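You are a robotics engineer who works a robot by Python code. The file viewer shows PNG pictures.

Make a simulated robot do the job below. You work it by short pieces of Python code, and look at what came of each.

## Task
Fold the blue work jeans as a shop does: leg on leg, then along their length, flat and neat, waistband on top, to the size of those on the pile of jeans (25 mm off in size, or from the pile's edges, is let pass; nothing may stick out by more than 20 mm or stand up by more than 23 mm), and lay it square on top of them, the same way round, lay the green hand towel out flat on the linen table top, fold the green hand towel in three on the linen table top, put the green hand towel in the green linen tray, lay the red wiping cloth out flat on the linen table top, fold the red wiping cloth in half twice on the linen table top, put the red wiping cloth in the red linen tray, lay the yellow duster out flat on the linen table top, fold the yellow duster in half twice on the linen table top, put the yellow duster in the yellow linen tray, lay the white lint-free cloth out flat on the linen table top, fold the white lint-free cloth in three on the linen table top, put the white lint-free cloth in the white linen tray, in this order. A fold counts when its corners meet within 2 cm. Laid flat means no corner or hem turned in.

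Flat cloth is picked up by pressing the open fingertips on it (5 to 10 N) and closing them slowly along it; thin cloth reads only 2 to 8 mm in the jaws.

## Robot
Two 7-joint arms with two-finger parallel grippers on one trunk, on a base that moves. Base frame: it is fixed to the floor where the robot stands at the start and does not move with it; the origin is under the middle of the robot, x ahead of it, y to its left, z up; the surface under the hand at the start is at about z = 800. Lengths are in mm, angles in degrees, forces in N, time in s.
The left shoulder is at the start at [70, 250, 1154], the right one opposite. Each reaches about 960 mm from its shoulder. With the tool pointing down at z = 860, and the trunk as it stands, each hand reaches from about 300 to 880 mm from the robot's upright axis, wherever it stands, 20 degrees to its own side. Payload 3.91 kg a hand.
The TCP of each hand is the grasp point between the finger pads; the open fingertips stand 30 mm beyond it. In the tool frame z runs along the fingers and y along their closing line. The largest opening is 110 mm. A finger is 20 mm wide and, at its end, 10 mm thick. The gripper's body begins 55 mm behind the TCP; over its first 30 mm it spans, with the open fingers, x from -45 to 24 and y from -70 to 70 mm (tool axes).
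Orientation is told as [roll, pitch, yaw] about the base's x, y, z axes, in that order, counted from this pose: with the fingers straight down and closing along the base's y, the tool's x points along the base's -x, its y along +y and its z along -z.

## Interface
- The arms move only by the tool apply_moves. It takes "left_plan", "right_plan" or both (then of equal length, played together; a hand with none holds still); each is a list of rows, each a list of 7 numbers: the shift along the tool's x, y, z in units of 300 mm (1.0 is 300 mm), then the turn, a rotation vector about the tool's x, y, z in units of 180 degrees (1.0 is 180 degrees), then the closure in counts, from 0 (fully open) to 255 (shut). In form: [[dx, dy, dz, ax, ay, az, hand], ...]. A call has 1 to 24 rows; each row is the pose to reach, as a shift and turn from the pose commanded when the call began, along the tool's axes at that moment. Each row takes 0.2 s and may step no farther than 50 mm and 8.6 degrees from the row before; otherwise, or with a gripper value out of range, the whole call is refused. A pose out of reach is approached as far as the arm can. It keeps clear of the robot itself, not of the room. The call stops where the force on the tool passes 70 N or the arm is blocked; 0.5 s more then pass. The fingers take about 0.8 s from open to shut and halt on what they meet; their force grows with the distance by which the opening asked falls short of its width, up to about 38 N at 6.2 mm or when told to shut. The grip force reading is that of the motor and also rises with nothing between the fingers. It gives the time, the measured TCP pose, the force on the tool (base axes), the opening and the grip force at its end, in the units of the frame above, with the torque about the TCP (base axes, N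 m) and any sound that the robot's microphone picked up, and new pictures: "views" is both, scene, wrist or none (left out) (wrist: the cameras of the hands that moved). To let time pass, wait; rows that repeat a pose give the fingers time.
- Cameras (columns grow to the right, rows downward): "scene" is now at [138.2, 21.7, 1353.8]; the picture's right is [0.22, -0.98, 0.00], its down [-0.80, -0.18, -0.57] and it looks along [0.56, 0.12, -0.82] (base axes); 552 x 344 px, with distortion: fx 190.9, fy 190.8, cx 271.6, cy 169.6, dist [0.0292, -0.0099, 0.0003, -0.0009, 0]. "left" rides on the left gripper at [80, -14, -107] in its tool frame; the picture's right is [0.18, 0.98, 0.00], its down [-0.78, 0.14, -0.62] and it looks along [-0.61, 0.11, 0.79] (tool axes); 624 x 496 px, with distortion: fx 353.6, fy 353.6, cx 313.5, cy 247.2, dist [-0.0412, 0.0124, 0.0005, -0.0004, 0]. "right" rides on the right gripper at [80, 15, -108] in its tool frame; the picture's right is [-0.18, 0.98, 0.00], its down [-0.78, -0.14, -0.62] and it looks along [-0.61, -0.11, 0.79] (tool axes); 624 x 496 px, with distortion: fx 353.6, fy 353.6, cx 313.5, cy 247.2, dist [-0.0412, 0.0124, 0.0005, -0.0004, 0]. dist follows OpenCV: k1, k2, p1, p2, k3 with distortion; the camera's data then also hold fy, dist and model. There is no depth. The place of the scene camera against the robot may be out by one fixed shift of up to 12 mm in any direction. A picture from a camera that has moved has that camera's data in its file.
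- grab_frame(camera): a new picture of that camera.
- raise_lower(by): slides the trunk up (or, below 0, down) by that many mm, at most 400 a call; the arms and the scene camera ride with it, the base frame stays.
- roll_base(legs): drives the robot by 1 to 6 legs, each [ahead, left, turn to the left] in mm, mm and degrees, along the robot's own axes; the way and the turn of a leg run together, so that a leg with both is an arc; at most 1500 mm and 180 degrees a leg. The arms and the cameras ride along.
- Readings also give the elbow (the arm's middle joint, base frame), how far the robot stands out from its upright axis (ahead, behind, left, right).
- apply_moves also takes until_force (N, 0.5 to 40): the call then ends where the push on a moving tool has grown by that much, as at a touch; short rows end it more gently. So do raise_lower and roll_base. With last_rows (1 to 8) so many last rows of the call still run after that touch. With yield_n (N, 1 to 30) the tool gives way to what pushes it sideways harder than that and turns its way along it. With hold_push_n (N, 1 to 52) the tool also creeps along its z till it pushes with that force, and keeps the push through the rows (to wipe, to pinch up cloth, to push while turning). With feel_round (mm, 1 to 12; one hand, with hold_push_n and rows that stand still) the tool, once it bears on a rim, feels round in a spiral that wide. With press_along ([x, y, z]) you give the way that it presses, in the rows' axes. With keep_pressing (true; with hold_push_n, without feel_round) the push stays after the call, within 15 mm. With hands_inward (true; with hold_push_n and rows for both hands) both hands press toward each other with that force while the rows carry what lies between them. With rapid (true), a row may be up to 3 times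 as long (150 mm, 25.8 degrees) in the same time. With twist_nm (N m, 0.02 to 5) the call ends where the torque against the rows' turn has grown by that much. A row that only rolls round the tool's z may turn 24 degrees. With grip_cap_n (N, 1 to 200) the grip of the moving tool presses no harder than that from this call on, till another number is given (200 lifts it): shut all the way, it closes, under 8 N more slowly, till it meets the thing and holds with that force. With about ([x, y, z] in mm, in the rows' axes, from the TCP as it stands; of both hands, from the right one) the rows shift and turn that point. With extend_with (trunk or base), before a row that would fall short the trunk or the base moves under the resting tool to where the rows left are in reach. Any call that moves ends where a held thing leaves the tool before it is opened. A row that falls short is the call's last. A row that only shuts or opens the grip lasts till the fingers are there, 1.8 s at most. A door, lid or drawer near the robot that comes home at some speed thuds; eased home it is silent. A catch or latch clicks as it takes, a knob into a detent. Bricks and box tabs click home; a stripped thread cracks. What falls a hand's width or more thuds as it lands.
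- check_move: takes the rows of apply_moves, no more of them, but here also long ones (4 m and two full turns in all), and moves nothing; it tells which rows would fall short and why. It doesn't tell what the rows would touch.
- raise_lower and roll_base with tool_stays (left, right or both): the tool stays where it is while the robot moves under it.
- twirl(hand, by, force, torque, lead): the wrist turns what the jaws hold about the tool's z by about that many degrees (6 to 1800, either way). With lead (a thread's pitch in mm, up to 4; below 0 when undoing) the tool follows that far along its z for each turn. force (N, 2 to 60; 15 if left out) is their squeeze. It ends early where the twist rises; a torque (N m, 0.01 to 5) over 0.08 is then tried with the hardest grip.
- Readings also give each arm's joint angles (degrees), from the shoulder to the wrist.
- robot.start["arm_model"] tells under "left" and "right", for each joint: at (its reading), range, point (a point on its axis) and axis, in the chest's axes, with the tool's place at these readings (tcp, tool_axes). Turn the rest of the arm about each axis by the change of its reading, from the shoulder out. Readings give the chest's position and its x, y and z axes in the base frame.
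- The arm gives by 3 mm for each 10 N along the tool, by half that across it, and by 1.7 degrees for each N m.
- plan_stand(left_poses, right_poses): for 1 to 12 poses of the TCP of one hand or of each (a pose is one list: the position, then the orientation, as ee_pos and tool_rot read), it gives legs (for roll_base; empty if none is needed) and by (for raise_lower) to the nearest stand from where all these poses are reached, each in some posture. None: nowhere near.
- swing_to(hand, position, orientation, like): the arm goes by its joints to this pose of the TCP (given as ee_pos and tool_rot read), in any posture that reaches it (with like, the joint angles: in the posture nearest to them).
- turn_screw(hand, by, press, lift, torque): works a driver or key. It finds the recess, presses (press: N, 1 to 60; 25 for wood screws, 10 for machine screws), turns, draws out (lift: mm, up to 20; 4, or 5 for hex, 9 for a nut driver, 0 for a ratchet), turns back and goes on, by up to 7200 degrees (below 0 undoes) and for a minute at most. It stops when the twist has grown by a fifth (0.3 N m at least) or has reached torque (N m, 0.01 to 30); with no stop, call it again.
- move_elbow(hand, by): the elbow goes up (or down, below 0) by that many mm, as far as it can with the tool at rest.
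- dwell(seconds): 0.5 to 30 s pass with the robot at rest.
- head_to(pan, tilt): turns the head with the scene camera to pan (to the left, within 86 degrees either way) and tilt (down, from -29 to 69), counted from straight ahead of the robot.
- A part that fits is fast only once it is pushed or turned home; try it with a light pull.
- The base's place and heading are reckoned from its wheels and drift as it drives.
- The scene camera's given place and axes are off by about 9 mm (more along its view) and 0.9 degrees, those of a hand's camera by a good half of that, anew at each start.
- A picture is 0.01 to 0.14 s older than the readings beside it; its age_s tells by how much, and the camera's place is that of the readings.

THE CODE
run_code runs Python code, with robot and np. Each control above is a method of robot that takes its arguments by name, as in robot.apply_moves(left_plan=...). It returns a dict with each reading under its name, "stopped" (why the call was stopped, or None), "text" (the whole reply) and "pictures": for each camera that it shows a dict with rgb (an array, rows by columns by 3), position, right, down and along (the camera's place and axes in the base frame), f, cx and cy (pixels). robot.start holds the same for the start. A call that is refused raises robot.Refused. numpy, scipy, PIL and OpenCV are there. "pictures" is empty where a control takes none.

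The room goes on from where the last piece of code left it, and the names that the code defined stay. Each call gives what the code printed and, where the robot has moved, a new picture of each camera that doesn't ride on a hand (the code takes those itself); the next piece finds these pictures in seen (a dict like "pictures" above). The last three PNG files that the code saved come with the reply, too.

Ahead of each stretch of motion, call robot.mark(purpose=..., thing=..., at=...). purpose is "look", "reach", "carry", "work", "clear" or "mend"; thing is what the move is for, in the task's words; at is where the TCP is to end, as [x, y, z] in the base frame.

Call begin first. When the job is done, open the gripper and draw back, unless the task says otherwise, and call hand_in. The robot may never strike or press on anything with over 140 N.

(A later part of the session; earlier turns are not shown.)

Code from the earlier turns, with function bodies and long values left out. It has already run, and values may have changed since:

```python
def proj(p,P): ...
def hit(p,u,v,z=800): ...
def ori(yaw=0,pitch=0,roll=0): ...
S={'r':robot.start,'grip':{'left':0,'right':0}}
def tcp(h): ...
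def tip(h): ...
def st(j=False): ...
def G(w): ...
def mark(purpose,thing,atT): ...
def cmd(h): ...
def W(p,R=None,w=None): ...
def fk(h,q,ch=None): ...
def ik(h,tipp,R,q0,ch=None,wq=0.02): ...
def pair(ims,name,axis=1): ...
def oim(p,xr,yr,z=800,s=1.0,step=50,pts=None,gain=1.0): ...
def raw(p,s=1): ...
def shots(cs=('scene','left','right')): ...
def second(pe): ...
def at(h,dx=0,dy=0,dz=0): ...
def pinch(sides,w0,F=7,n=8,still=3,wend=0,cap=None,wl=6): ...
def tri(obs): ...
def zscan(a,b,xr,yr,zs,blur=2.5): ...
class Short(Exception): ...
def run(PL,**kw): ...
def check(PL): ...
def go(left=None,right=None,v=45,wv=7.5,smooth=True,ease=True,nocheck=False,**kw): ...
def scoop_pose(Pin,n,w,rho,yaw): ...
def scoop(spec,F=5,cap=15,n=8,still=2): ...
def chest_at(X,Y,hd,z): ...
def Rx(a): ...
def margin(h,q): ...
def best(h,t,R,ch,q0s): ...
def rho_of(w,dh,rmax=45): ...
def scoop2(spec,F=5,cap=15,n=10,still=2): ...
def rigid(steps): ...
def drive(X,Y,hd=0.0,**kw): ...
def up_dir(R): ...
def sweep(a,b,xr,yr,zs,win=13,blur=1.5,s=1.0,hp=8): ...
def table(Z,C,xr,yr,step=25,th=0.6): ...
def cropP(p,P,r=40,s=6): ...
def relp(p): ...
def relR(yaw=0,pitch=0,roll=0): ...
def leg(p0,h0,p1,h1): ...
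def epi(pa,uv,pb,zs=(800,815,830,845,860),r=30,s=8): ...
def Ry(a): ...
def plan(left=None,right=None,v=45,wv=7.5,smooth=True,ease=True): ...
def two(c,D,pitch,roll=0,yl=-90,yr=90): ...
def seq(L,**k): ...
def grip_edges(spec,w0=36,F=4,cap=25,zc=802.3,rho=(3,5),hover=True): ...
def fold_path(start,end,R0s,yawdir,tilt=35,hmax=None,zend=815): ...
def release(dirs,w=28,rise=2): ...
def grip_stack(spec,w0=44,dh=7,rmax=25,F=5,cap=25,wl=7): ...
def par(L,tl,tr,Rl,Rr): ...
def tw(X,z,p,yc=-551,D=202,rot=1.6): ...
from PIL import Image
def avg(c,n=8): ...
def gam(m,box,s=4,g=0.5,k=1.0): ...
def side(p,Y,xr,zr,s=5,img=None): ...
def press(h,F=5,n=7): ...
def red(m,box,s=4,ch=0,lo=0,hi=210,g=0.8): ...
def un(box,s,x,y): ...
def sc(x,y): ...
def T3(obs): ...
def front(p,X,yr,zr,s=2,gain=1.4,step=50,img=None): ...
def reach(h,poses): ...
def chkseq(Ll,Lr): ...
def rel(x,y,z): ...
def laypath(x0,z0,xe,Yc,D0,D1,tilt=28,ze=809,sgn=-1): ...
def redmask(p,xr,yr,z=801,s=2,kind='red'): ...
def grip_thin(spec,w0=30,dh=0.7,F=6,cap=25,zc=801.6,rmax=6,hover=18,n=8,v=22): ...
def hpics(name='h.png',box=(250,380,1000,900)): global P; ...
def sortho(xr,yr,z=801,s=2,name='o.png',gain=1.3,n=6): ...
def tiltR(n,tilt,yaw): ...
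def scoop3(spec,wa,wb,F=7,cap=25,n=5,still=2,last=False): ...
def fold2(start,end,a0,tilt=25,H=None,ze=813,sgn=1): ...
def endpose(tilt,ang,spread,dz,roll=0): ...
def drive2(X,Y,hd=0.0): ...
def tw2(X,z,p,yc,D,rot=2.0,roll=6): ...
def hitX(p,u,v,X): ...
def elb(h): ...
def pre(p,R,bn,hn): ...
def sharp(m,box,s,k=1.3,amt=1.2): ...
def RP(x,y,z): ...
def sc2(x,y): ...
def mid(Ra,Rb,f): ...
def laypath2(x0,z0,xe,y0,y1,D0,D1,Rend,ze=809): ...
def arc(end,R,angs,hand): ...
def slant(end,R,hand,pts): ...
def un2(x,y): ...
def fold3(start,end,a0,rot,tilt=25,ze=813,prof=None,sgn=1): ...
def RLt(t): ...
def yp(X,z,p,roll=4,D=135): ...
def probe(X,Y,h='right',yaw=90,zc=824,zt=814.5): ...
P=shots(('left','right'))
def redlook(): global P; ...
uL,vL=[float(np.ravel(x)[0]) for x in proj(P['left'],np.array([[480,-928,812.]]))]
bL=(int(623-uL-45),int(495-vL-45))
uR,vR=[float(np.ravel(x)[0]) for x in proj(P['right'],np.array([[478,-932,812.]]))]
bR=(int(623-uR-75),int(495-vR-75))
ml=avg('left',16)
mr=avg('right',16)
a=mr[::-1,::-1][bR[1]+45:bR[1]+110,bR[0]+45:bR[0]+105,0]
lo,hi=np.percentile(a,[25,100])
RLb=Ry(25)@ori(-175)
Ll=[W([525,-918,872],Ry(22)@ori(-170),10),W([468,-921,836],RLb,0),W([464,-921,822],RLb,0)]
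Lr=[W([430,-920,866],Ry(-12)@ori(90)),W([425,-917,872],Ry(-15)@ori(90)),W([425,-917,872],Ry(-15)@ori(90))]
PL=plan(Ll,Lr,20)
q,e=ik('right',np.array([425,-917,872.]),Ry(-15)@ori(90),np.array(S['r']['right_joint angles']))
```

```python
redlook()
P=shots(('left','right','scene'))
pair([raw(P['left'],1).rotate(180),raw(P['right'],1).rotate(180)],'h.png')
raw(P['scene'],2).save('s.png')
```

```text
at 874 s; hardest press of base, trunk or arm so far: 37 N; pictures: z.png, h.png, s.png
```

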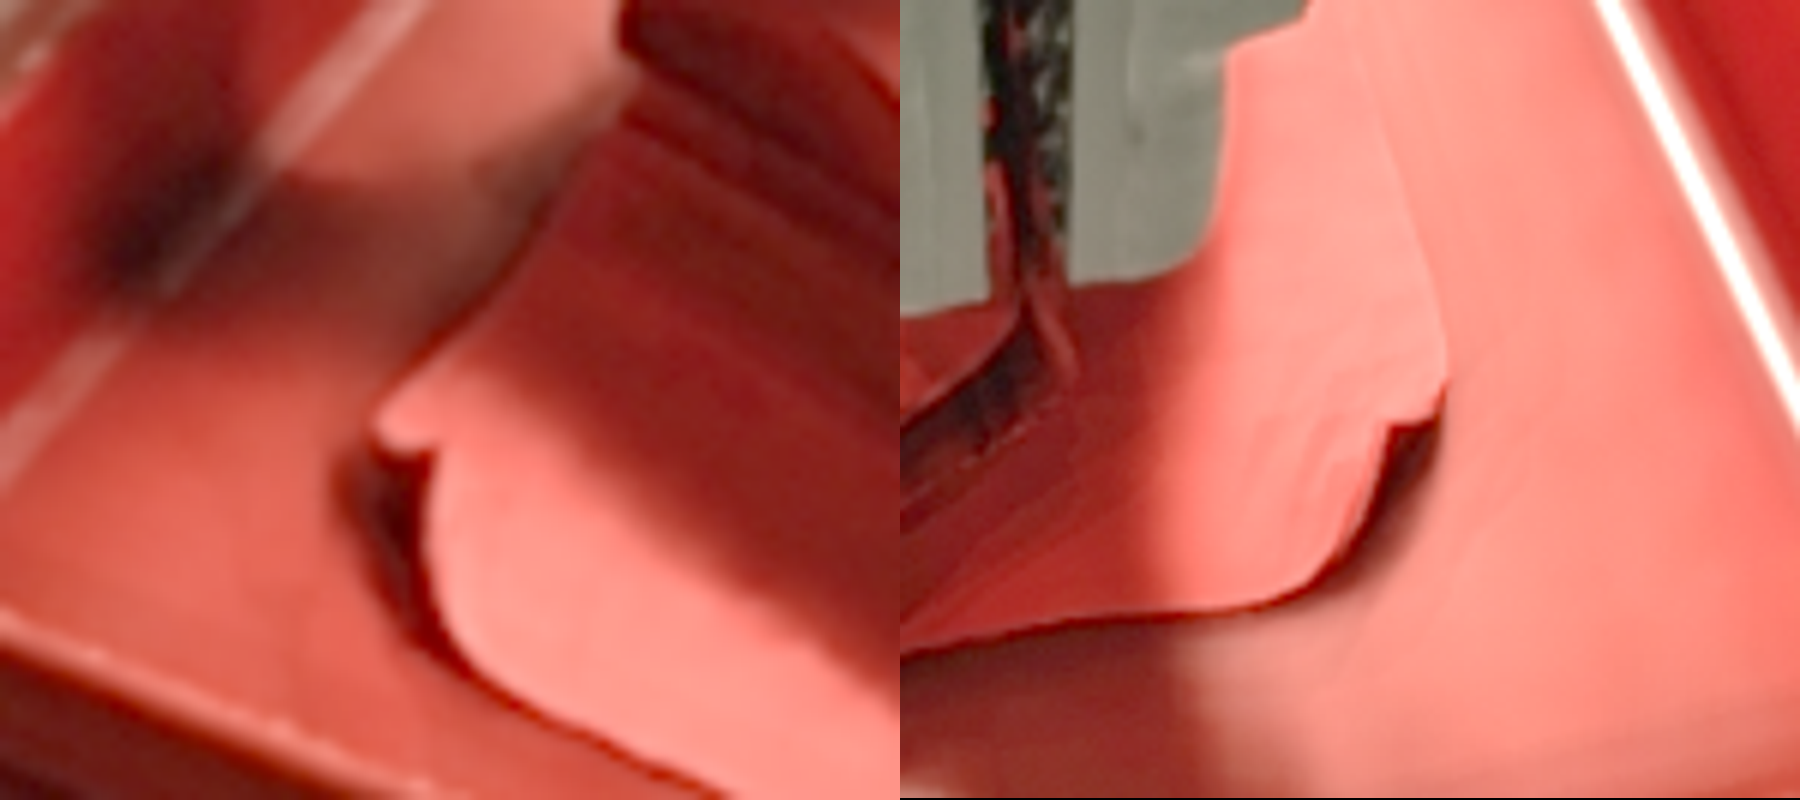

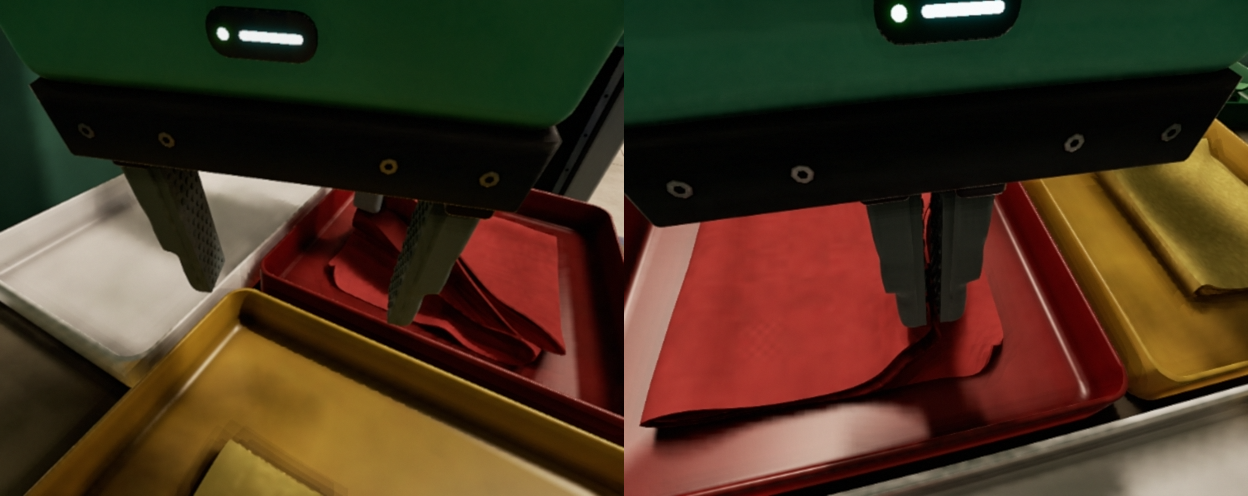

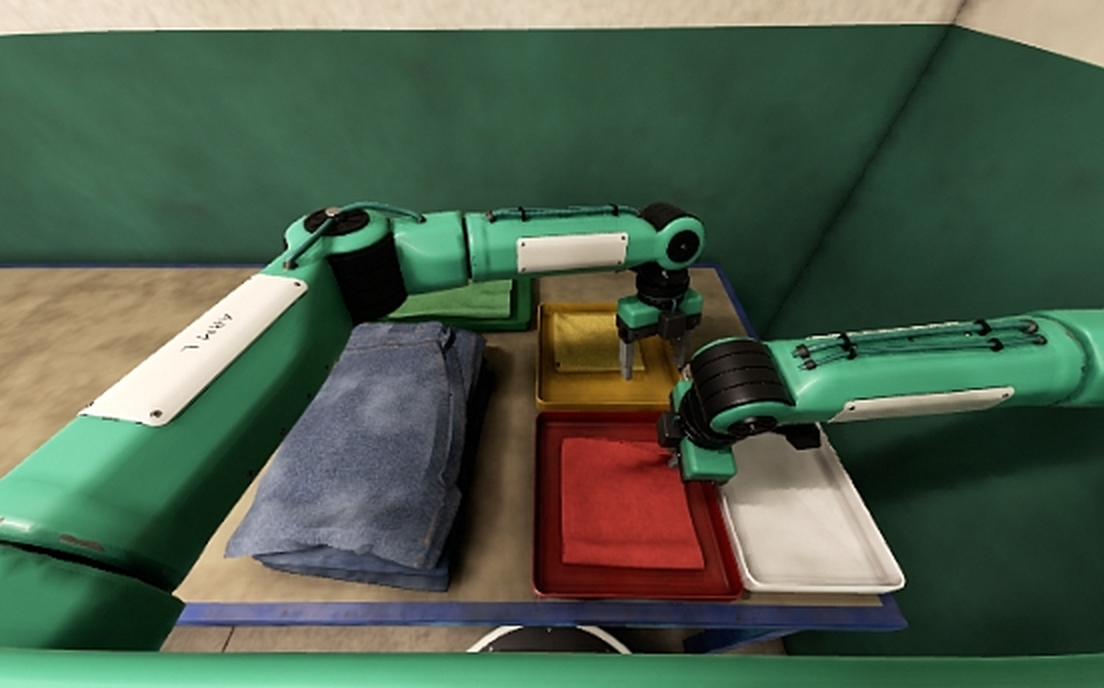

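```python
def body(p,R):
    pts=[]
    for z in np.linspace(-85,-150,8):
        for x in np.linspace(-47,26,8):
            for y in np.linspace(-72,72,13): pts.append(p+R@np.array([x,y,z]))
    for z in np.linspace(0,-85,10):
        for x in (-10,10):
            for y in (-14,14): pts.append(p+R@np.array([x,y,z]))
    return np.array(pts)
from scipy.spatial.distance import cdist
for lr,pr in [(-10,[437,-921,868]),(-12,[436,-921,866]),(-8,[432,-920,868]),(-6,[428,-920,868]),(-10,[432,-920,872])]:
    RR=Ry(lr)@ori(90)
    print(lr,pr,chkseq(None,[W(pr,RR)])[:150])
    for ll in (30,33,36):
        RLb=Ry(ll)@ori(-175)
        print('   ',ll,[round(cdist(body(np.array(pr,float),RR),body(np.array(q,float),RLb)).min(),1) for q in ([470,-921,832],[465,-921,813],[480,-934,812])])
RLb=Ry(33)@ori(-175)
print(chkseq([W([525,-918,872],RLb),W([470,-921,832],RLb),W([465,-921,813],RLb),W([480,-934,812],RLb)],None))
```

```text
-10 [437, -921, 868] every row is in reach
    30 [np.float64(3.9), np.float64(5.4), np.float64(13.6)]
    33 [np.float64(3.9), np.float64(8.5), np.float64(20.6)]
    36 [np.float64(8.8), np.float64(15.6), np.float64(26.8)]
-12 [436, -921, 866] every row is in reach
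    30 [np.float64(3.6), np.float64(5.5), np.float64(17.6)]
    33 [np.float64(6.3), np.float64(11.9), np.float64(23.7)]
    36 [np.float64(12.7), np.float64(19.4), np.float64(30.4)]
-8 [432, -920, 868] every row is in reach
    30 [np.float64(1.4), np.float64(4.5), np.float64(14.4)]
    33 [np.float64(4.8), np.float64(9.2), np.float64(20.2)]
    36 [np.float64(10.1), np.float64(16.5), np.float64(26.9)]
-6 [428, -920, 868] every row is in reach
    30 [np.float64(1.1), np.float64(3.8), np.float64(13.6)]
    33 [np.float64(5.7), np.float64(9.3), np.float64(19.8)]
    36 [np.float64(9.1), np.float64(15.5), np.float64(26.4)]
-10 [432, -920, 872] every row is in reach
    30 [np.float64(6.3), np.float64(8.8), np.float64(19.2)]
    33 [np.float64(9.3), np.float64(14.9), np.float64(26.3)]
    36 [np.float64(15.1), np.float64(21.9), np.float64(32.8)]
every row is in reach
at 874 s; hardest press of base, trunk or arm so far: 37 N; pictures: scene
```

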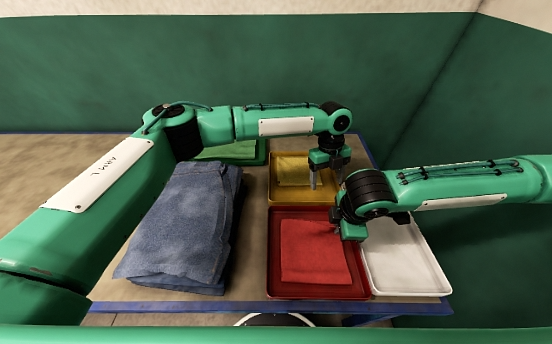

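```python
RR=Ry(-10)@ori(90); RLb=Ry(35)@ori(-175)
mark('mend','red wiping cloth',[490,-922,858])
go(left=[W([555,-912,882],Ry(24)@ori(-168),30),W([520,-918,868],RLb,0),W([476,-921,836],RLb,0)],
   right=[W([436,-916,864],Ry(-9)@ori(90)),W([432,-910,871],RR),W([432,-910,871],RR)],v=25,wv=6)
st()
P=shots(('left','right'))
pair([gam(avg('left',8),(150,150,450,400),3,0.6,1.6),gam(avg('right',8),(230,200,530,450),3,0.6,1.6)],'z.png')
```

```text
L tip [ 476.1 -919.7  837.5] ypr [-173.9  -34.8   -3.7] F [ 0.8 -0.2 -0.1] w 18.7 gf 0.1 
R tip [ 431.5 -909.9  871.3] ypr [90.3 -0.1 -9.8] F [-0.8 -0.1 -0.6] w 4.2 gf 14.8 
["left joints allow a turn about the tool's z of: [70.0, -290.0]", "right joints allow a turn about the tool's z of: [170.0, -190.0]", 'hardest press of base, trunk or arm so far: 37 N', 'stops so far: 1']
at 877 s; hardest press of base, trunk or arm so far: 37 N; pictures: scene, z.png
```

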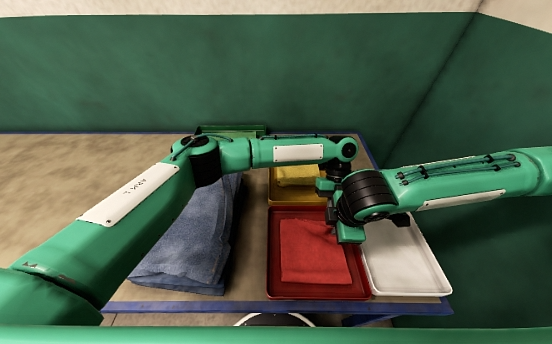

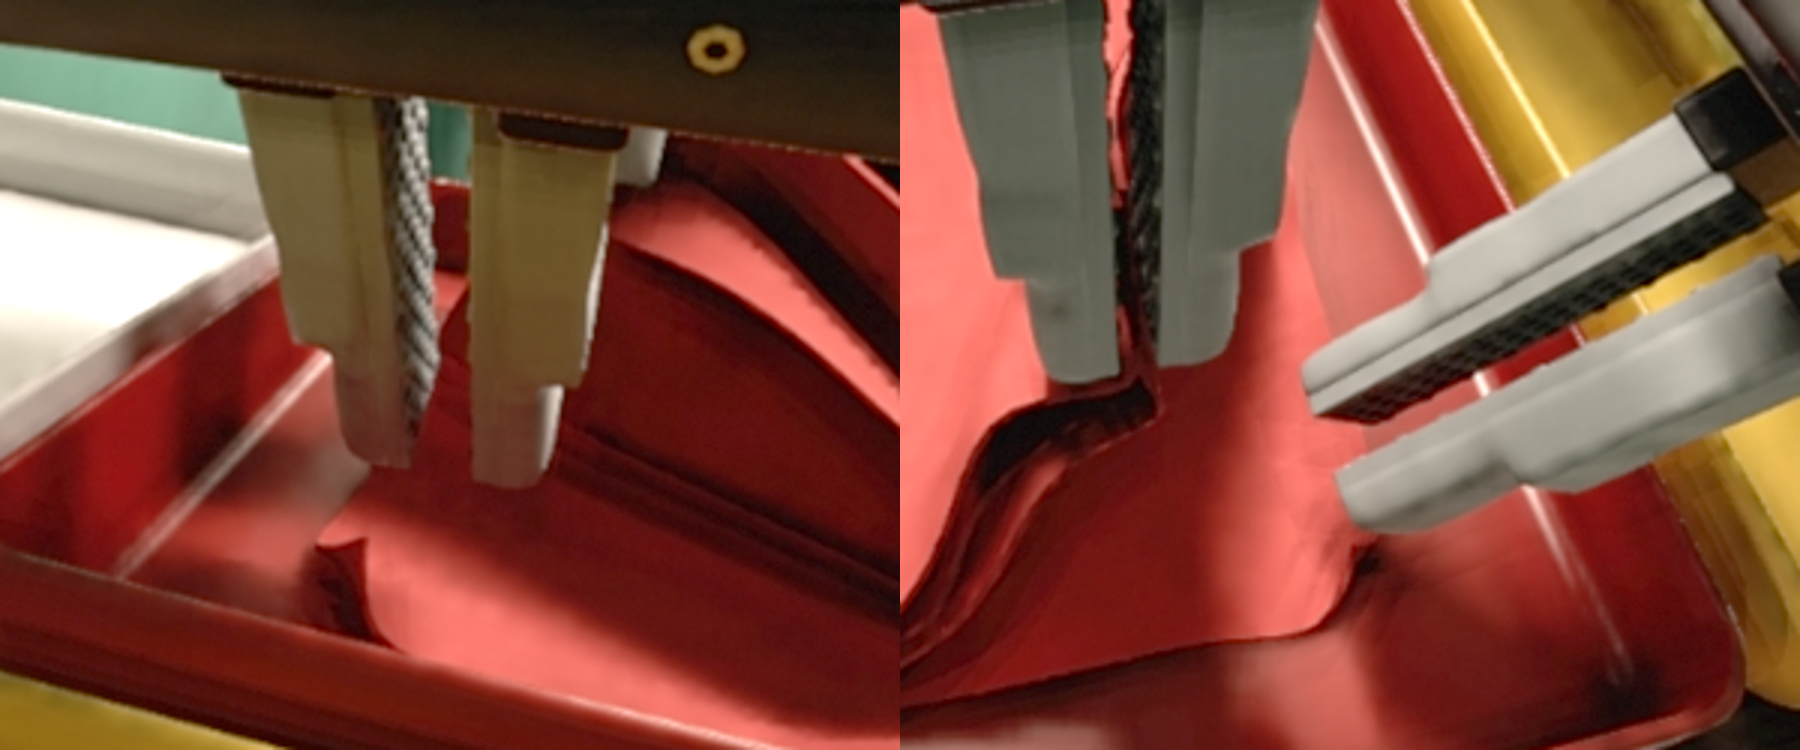

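```python
bl=(150,150,450,400); br=(230,200,530,450)
print(T3([(P['left'],*un(bl,3,365,539)),(P['right'],*un(br,3,455,547))]))
for nm,xy in [('c1',(318,545)),('c2',(400,650))]: print(nm,np.round(hit(P['left'],*un(bl,3,*xy),807),1))
for nm,xy in [('c1',(420,630)),('c2',(480,540))]: print(nm,np.round(hit(P['right'],*un(br,3,*xy),807),1))
# where does the right camera see the left fingertips (relative calibration)?
R_=tcp('left')[1]; t_=tip('left')
for sy in (-1,1):
    q=t_+R_[:,1]*sy*5
    u,v=[float(np.ravel(x)[0]) for x in proj(P['right'],q[None])]
    print(np.round(q,1),round((623-u-br[0]+.5)*3+900),round((495-v-br[1]+.5)*3))
```

```text
(array([ 479.8, -928.7,  815.3]), [array([ 0.5, -0. ]), array([0.2, 0.4])])
c1 [ 472.  -938.3  807. ]
c2 [ 492.8 -917.4  807. ]
c1 [ 472.3 -940.2  807. ]
c2 [ 488.9 -925.8  807. ]
[ 475.7 -914.7  837.8] 1350 424
[ 476.4 -924.7  837.3] 1371 480
at 877 s; hardest press of base, trunk or arm so far: 37 N; pictures: none, as the robot has not moved
```

```python
mark('mend','red wiping cloth',[497,-934,837])
go(left=[W([465,-921,823],RLb,0),W([463,-922,813.8],RLb,0),W([472,-928,813.2],RLb,0),W([480,-933,812.8],RLb,0)],v=7,ease=False)
st()
p_,R_=cmd('left')
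ax=(R_.T@np.array([0,0,-1.])).tolist()
r=run({'left':[(p_,R_,255.)]*7},hold_push_n=4,press_along=ax); st()
P=shots(('left','right'))
pair([gam(avg('left',8),(150,200,400,420),3,0.6,1.6),gam(avg('right',8),(260,280,510,496),3,0.6,1.6)],'z.png')
```

```text
L tip [ 479.9 -933.6  811.7] ypr [-173.8  -35.    -3.8] F [0.3 0.8 0.7] w 0.5 gf 0.2 
R tip [ 431.5 -909.9  871.3] ypr [90.3 -0.1 -9.8] F [-0.6 -0.3 -1.1] w 4.2 gf 15.1 
["left joints allow a turn about the tool's z of: [70.0, -290.0]", 'hardest press of base, trunk or arm so far: 37 N', 'stops so far: 1']
L tip [ 479.9 -933.7  811.3] ypr [-173.9  -35.    -3.8] F [ 0.1 -0.2  2.2] w 0.5 gf 0.0 
R tip [ 431.4 -909.9  871.3] ypr [90.3 -0.1 -9.8] F [-0.4  0.5 -0.1] w 4.2 gf 14.7 
["left joints allow a turn about the tool's z of: [70.0, -290.0]", 'hardest press of base, trunk or arm so far: 37 N', 'stops so far: 1']
at 880 s; hardest press of base, trunk or arm so far: 37 N; pictures: scene, z.png
```

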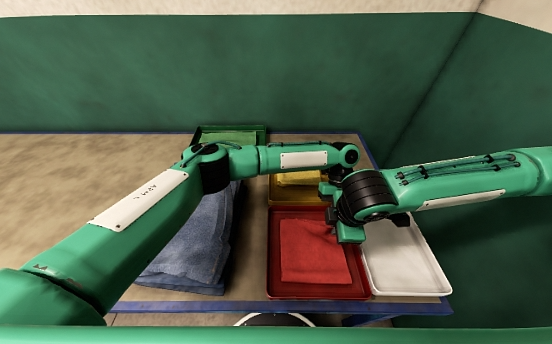

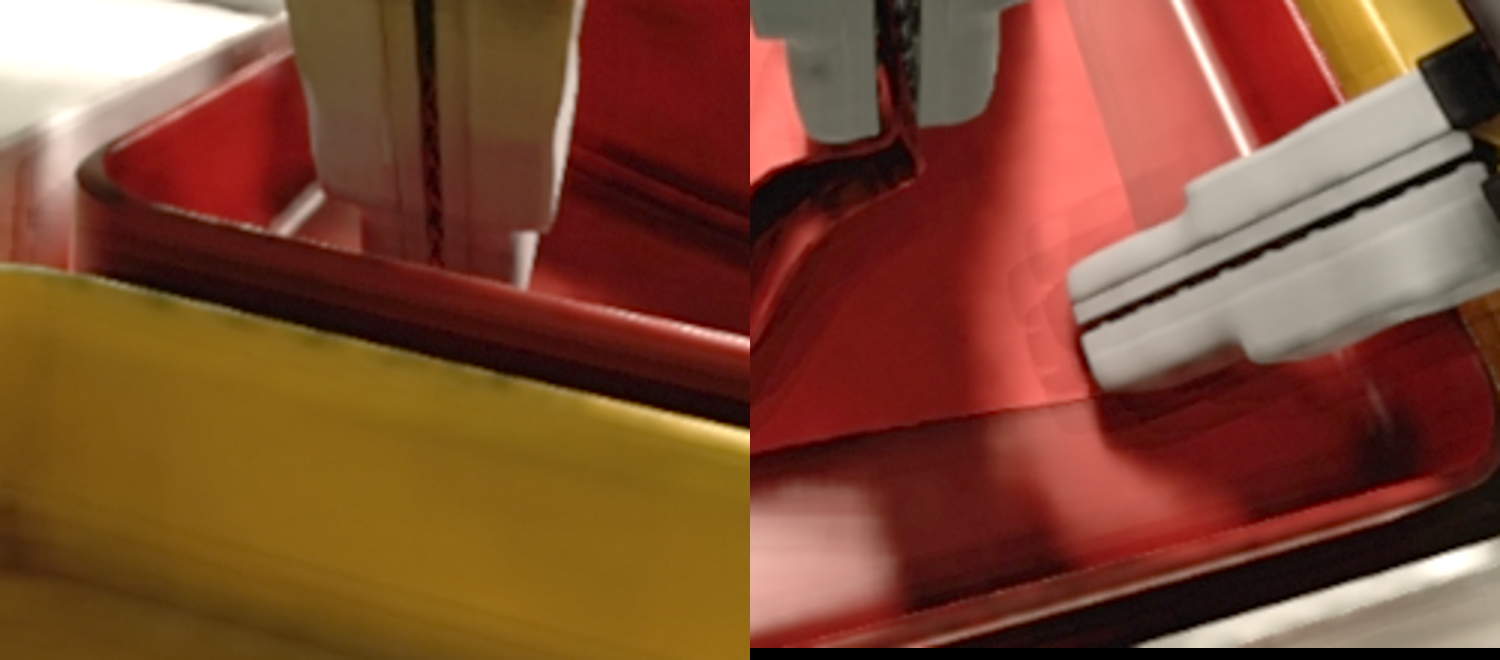

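```python
mark('clear','red wiping cloth',[585,-903,912])
go(left=[W([486,-933,828],RLb,0),W([520,-922,868],Ry(26)@ori(-170),20),W([585,-900,884],ori(-160,-13,0),80)],v=30,grip_cap_n=25)
st(); redlook()
```

```text
L tip [ 585.  -900.   882.6] ypr [-159.7  -13.     0. ] F [-0.3  0.4  0.3] w 79.7 gf 0.1 
R tip [ 431.5 -910.2  871.3] ypr [90.3 -0.1 -9.8] F [-0.4  0.2  0. ] w 4.2 gf 14.9 
["left joints allow a turn about the tool's z of: [80.0, -280.0]", 'hardest press of base, trunk or arm so far: 37 N', 'stops so far: 1']
at 882 s; hardest press of base, trunk or arm so far: 37 N; pictures: scene, z.png
```

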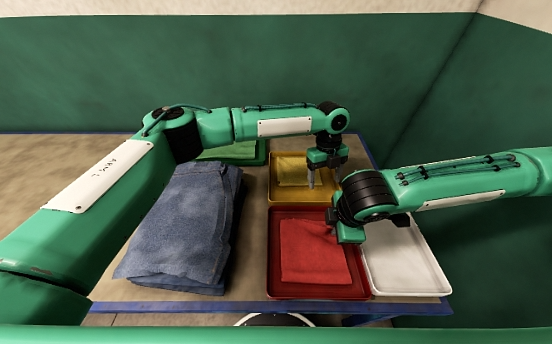

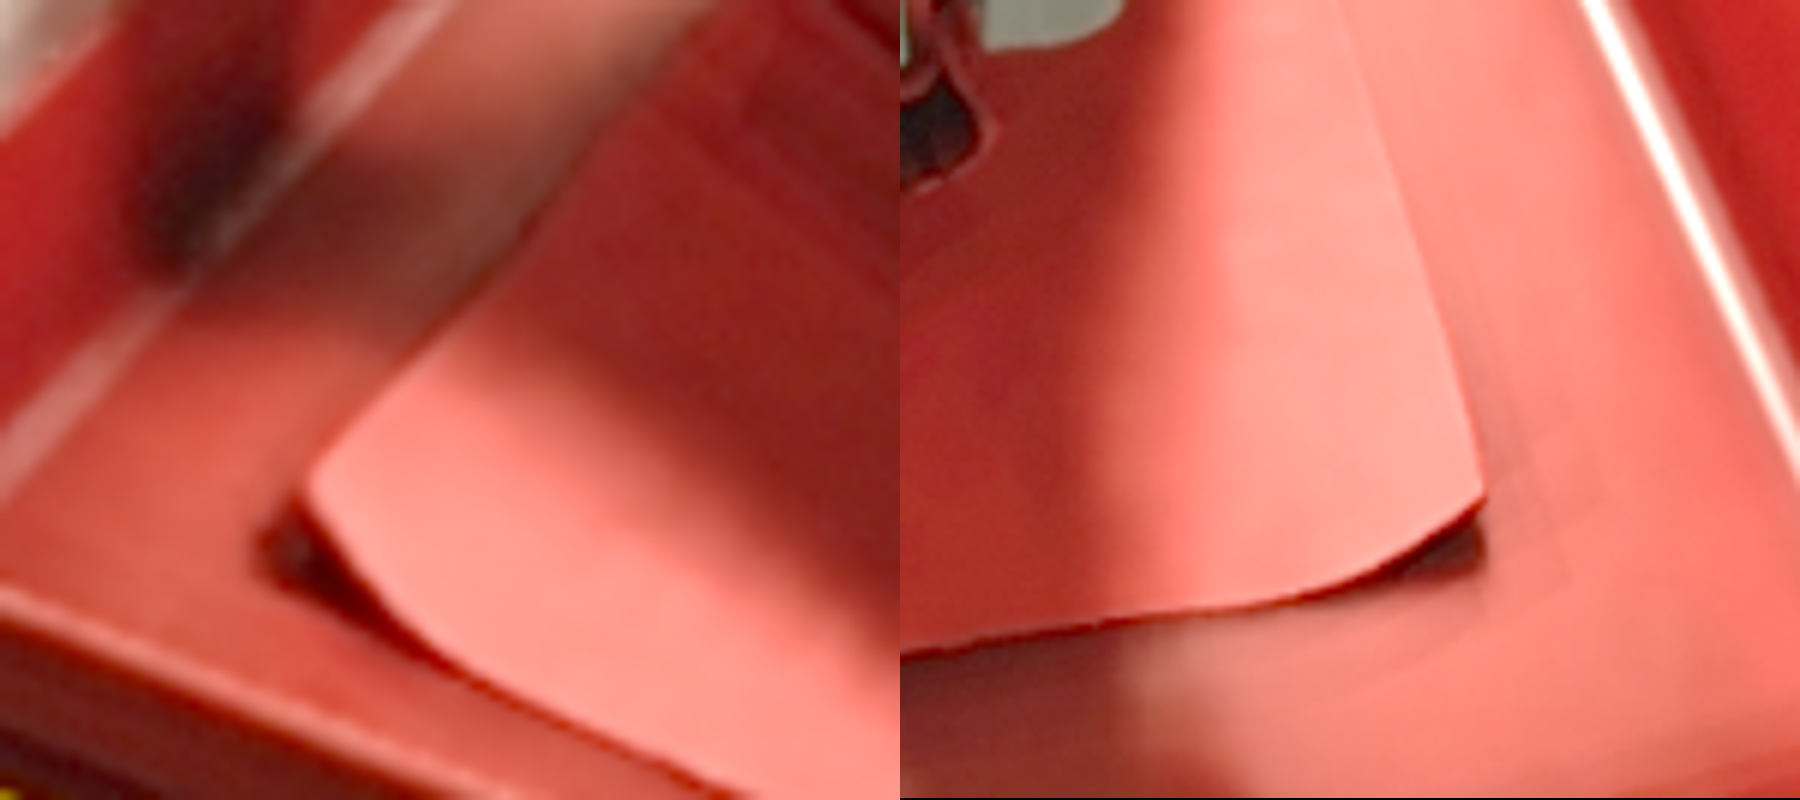

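```python
u,v=[float(np.ravel(x)[0]) for x in proj(P['left'],np.array([[480,-928,812.]]))]; bl=(int(623-u-45),int(495-v-45))
u,v=[float(np.ravel(x)[0]) for x in proj(P['right'],np.array([[478,-932,812.]]))]; br=(int(623-u-75),int(495-v-75))
print(T3([(P['left'],*un(bl,10,306,482)),(P['right'],*un(br,6,586,492))]))
mark('mend','red wiping cloth',[470,-930,844])
go(right=[W([442,-920,852],Ry(-5)@ori(90)),W([457,-928,828],Ry(6)@ori(90)),W([464,-931,815],Ry(12)@ori(90))],v=14,wv=5,grip_cap_n=12)
st(); redlook()
```

```text
(array([ 489.2, -936.8,  812. ]), [array([-0.1, -0. ]), array([-0.1, -0.2])])
L tip [ 584.8 -899.6  882.3] ypr [-159.7  -13.1    0. ] F [-0.5  0.6  0.9] w 79.7 gf 0.1 
R tip [ 465.8 -930.6  817.1] ypr [90.  -0.2 12.2] F [0.6 1.2 4.8] w 4.2 gf 12.5 
["right joints allow a turn about the tool's z of: [180.0, -160.0]", 'hardest press of base, trunk or arm so far: 37 N', 'stops so far: 1']
at 884 s; hardest press of base, trunk or arm so far: 37 N; pictures: scene, z.png
```

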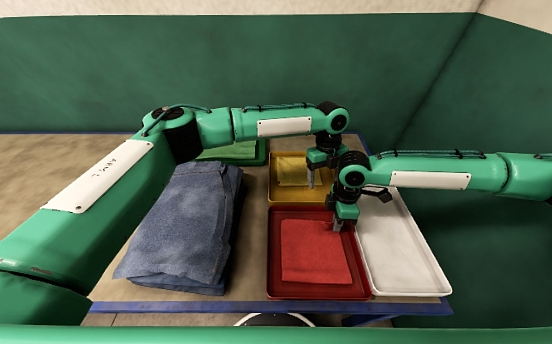

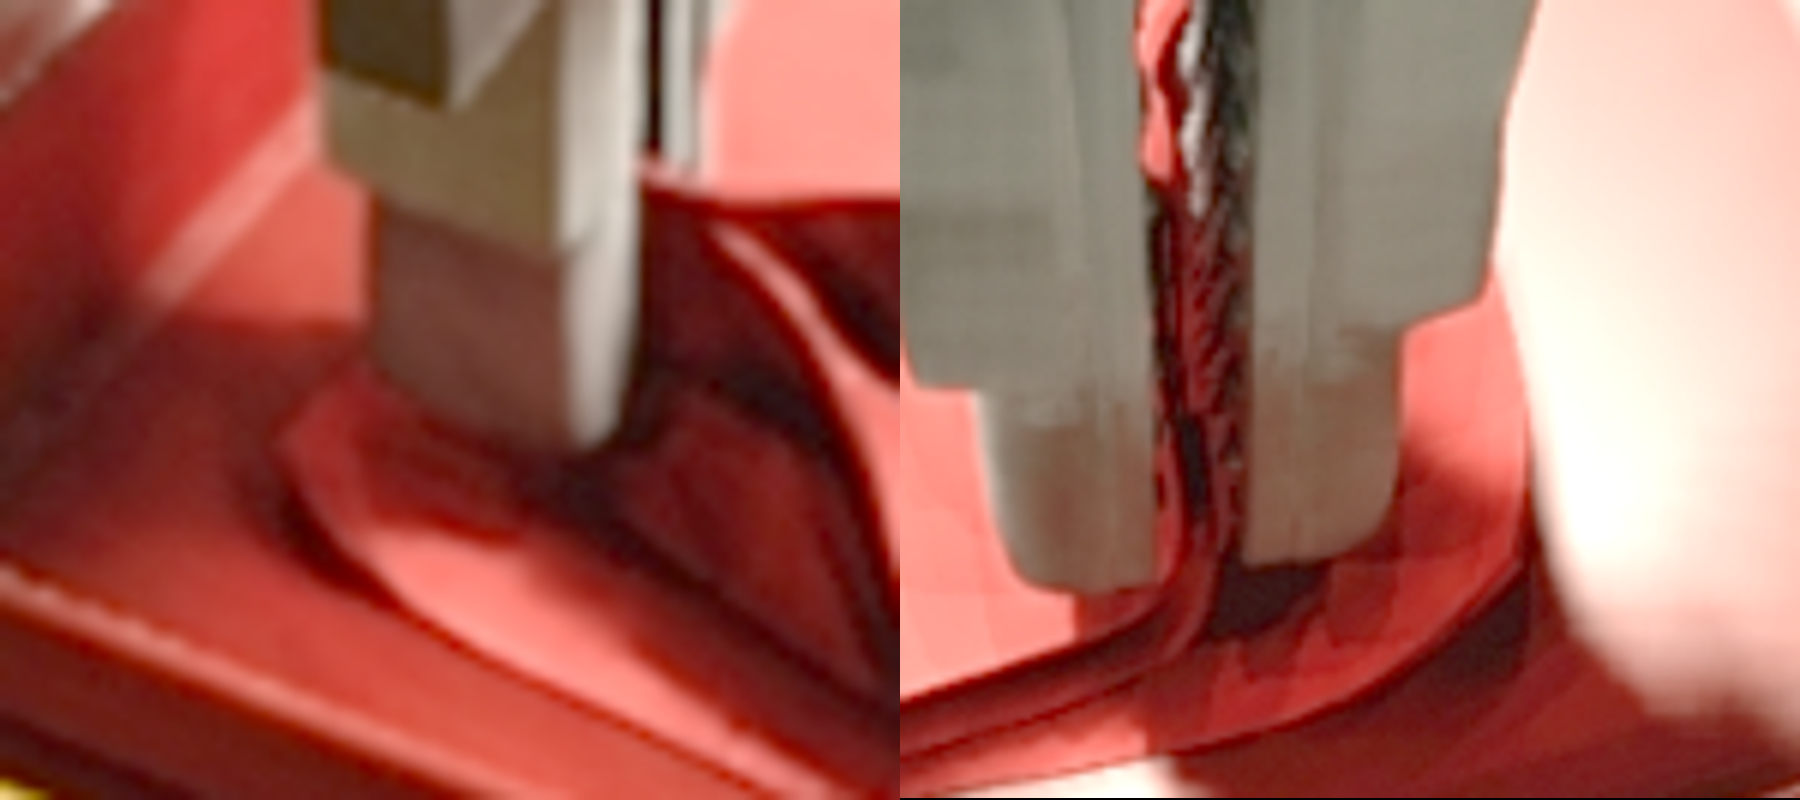

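```python
mark('mend','red wiping cloth',[481,-931,844])
go(right=[W([469,-931,816],Ry(6)@ori(90),14),W([476,-931,815],Ry(0)@ori(90),28),W([482,-931,814.5],Ry(-5)@ori(90),40)],v=8,wv=4,ease=False,grip_cap_n=25)
st(); redlook()
```

```text
L tip [ 585.1 -899.2  882. ] ypr [-159.7  -13.1    0. ] F [-0.2  0.7 -0.4] w 79.7 gf 0.0 
R tip [ 482.  -931.6  815. ] ypr [89.8  0.6 -5.6] F [ 0.8 -0.5 -1.5] w 40.0 gf 0.1 
["right joints allow a turn about the tool's z of: [180.0, -180.0]", 'hardest press of base, trunk or arm so far: 37 N', 'stops so far: 1']
at 886 s; hardest press of base, trunk or arm so far: 37 N; pictures: scene, z.png
```

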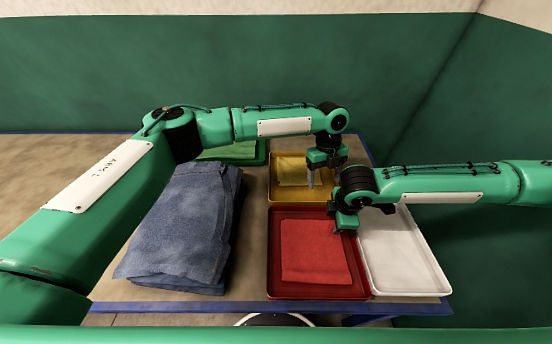

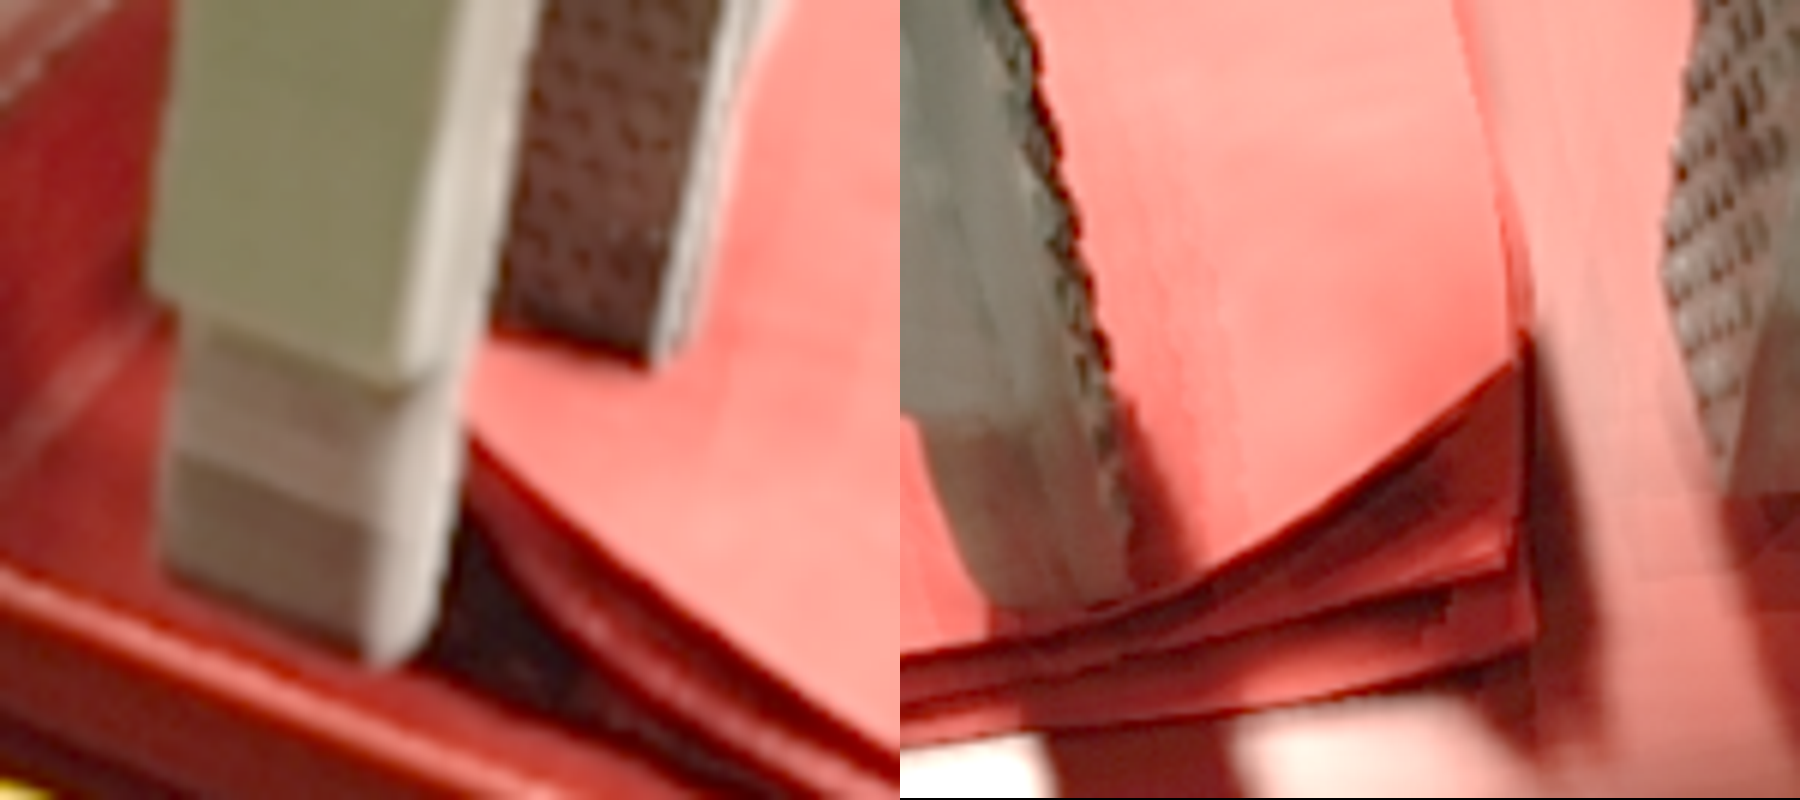

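```python
R_=Ry(-6)@ori(90)
go(right=[W([484,-931,826],R_,38),W([490,-930,826],R_,28),W([491,-930,815],R_,27)],v=12,ease=False)
press('right',4,7)
mark('clear','red wiping cloth',[475,-925,885])
go(right=[W([490,-930,830],R_,27),W([472,-925,856],Ry(-3)@ori(90),60)],v=25)
st(); redlook()
```

```text
right tip [ 490.81 -929.13  811.05] F [-0.6  1.   2.4]
L tip [ 585.  -899.5  881.9] ypr [-159.7  -13.1    0. ] F [-0.1 -0.5  0.3] w 79.7 gf 0.1 
R tip [ 490.8 -929.1  811. ] ypr [90.3 -0.4 -5.7] F [-0.4  1.1  2.4] w 27.3 gf 0.0 
["right joints allow a turn about the tool's z of: [200.0, -180.0]", 'hardest press of base, trunk or arm so far: 37 N', 'stops so far: 1']
L tip [ 585.  -899.4  882.1] ypr [-159.7  -13.1    0. ] F [-0.9 -0.2  0.3] w 79.7 gf 0.1 
R tip [ 470.3 -924.7  855.5] ypr [89.9  0.  -3.2] F [ 0.5 -0.6  0.9] w 59.7 gf 0.1 
["right joints allow a turn about the tool's z of: [180.0, -170.0]", 'hardest press of base, trunk or arm so far: 37 N', 'stops so far: 1']
at 890 s; hardest press of base, trunk or arm so far: 37 N; pictures: scene, z.png
```

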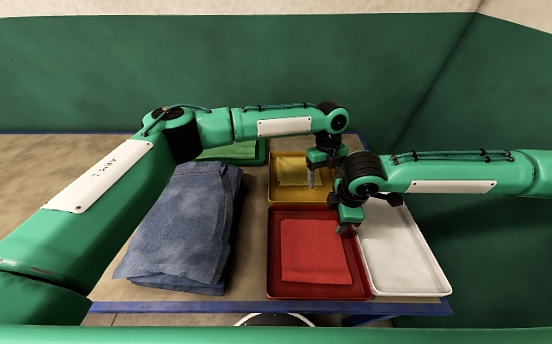

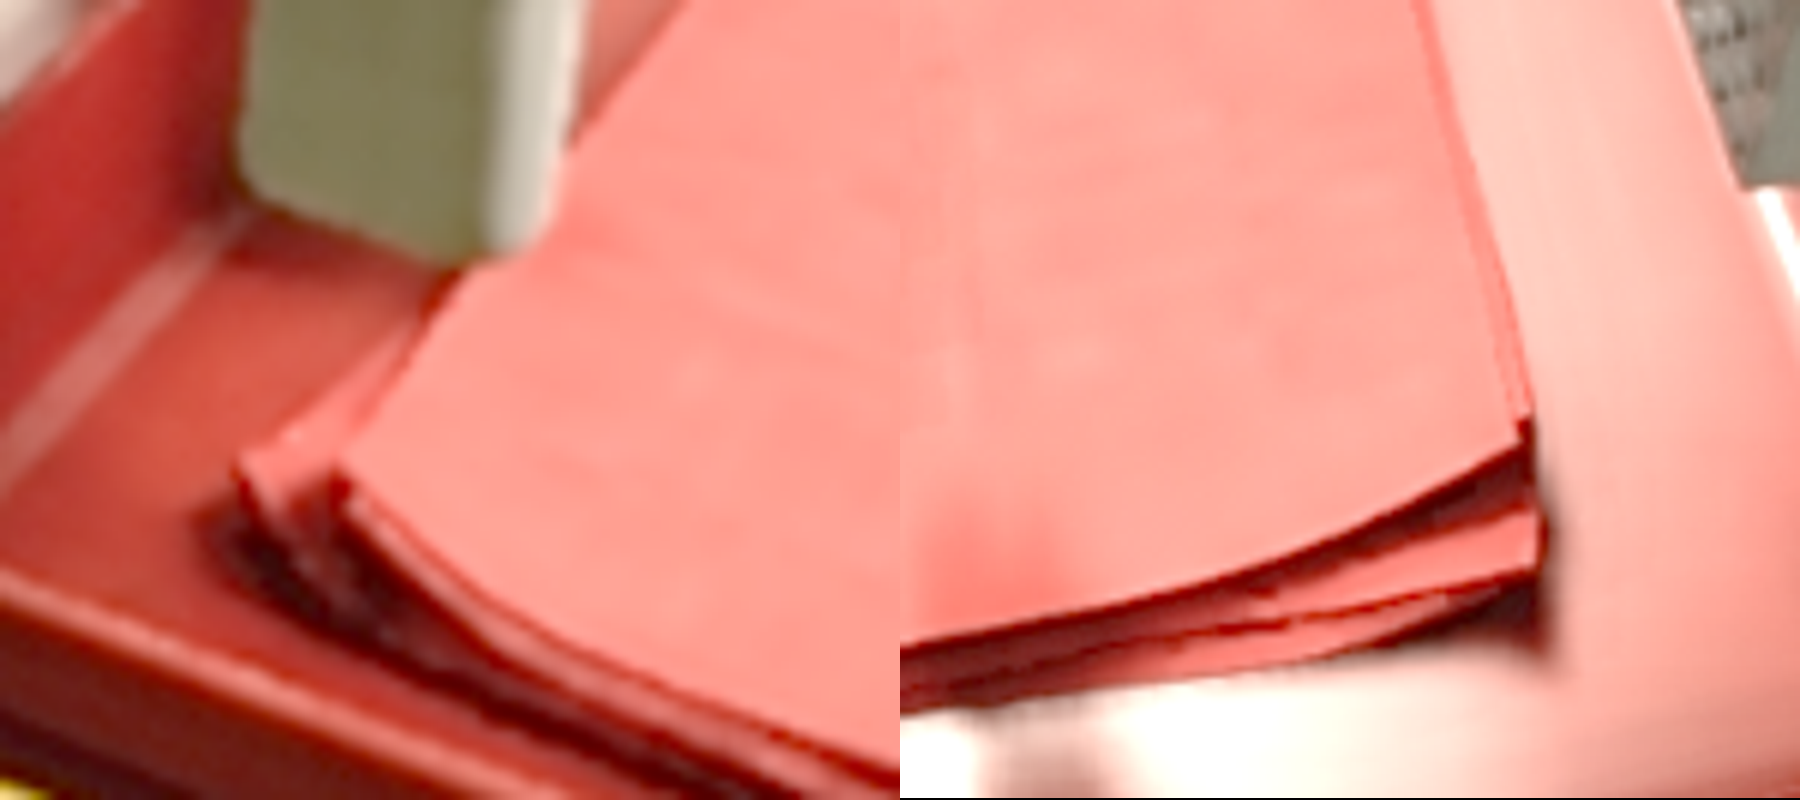

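```python
u,v=[float(np.ravel(x)[0]) for x in proj(P['left'],np.array([[480,-928,812.]]))]; bl=(int(623-u-45),int(495-v-45))
u,v=[float(np.ravel(x)[0]) for x in proj(P['right'],np.array([[478,-932,812.]]))]; br=(int(623-u-75),int(495-v-75))
print('A',T3([(P['left'],*un(bl,10,334,465)),(P['right'],*un(br,6,620,442))]))
print('C',T3([(P['left'],*un(bl,10,232,465)),(P['right'],*un(br,6,638,568))]))
pair([gam(avg('left',8),(280,170,624,420),3,0.6,1.6),gam(avg('right',8),(0,180,420,470),2,0.6,1.6)],'z.png')
q=sortho((250,850),(-1200,-650),808,2,'o.png')
```

```text
A (array([ 491.2, -934.4,  816.1]), [array([ 0.5, -0.1]), array([0.5, 0.6])])
C (array([ 491.1, -943.6,  811.6]), [array([ 0.5, -0.1]), array([0.5, 0.5])])
at 890 s; hardest press of base, trunk or arm so far: 37 N; pictures: z.png, o.png
```

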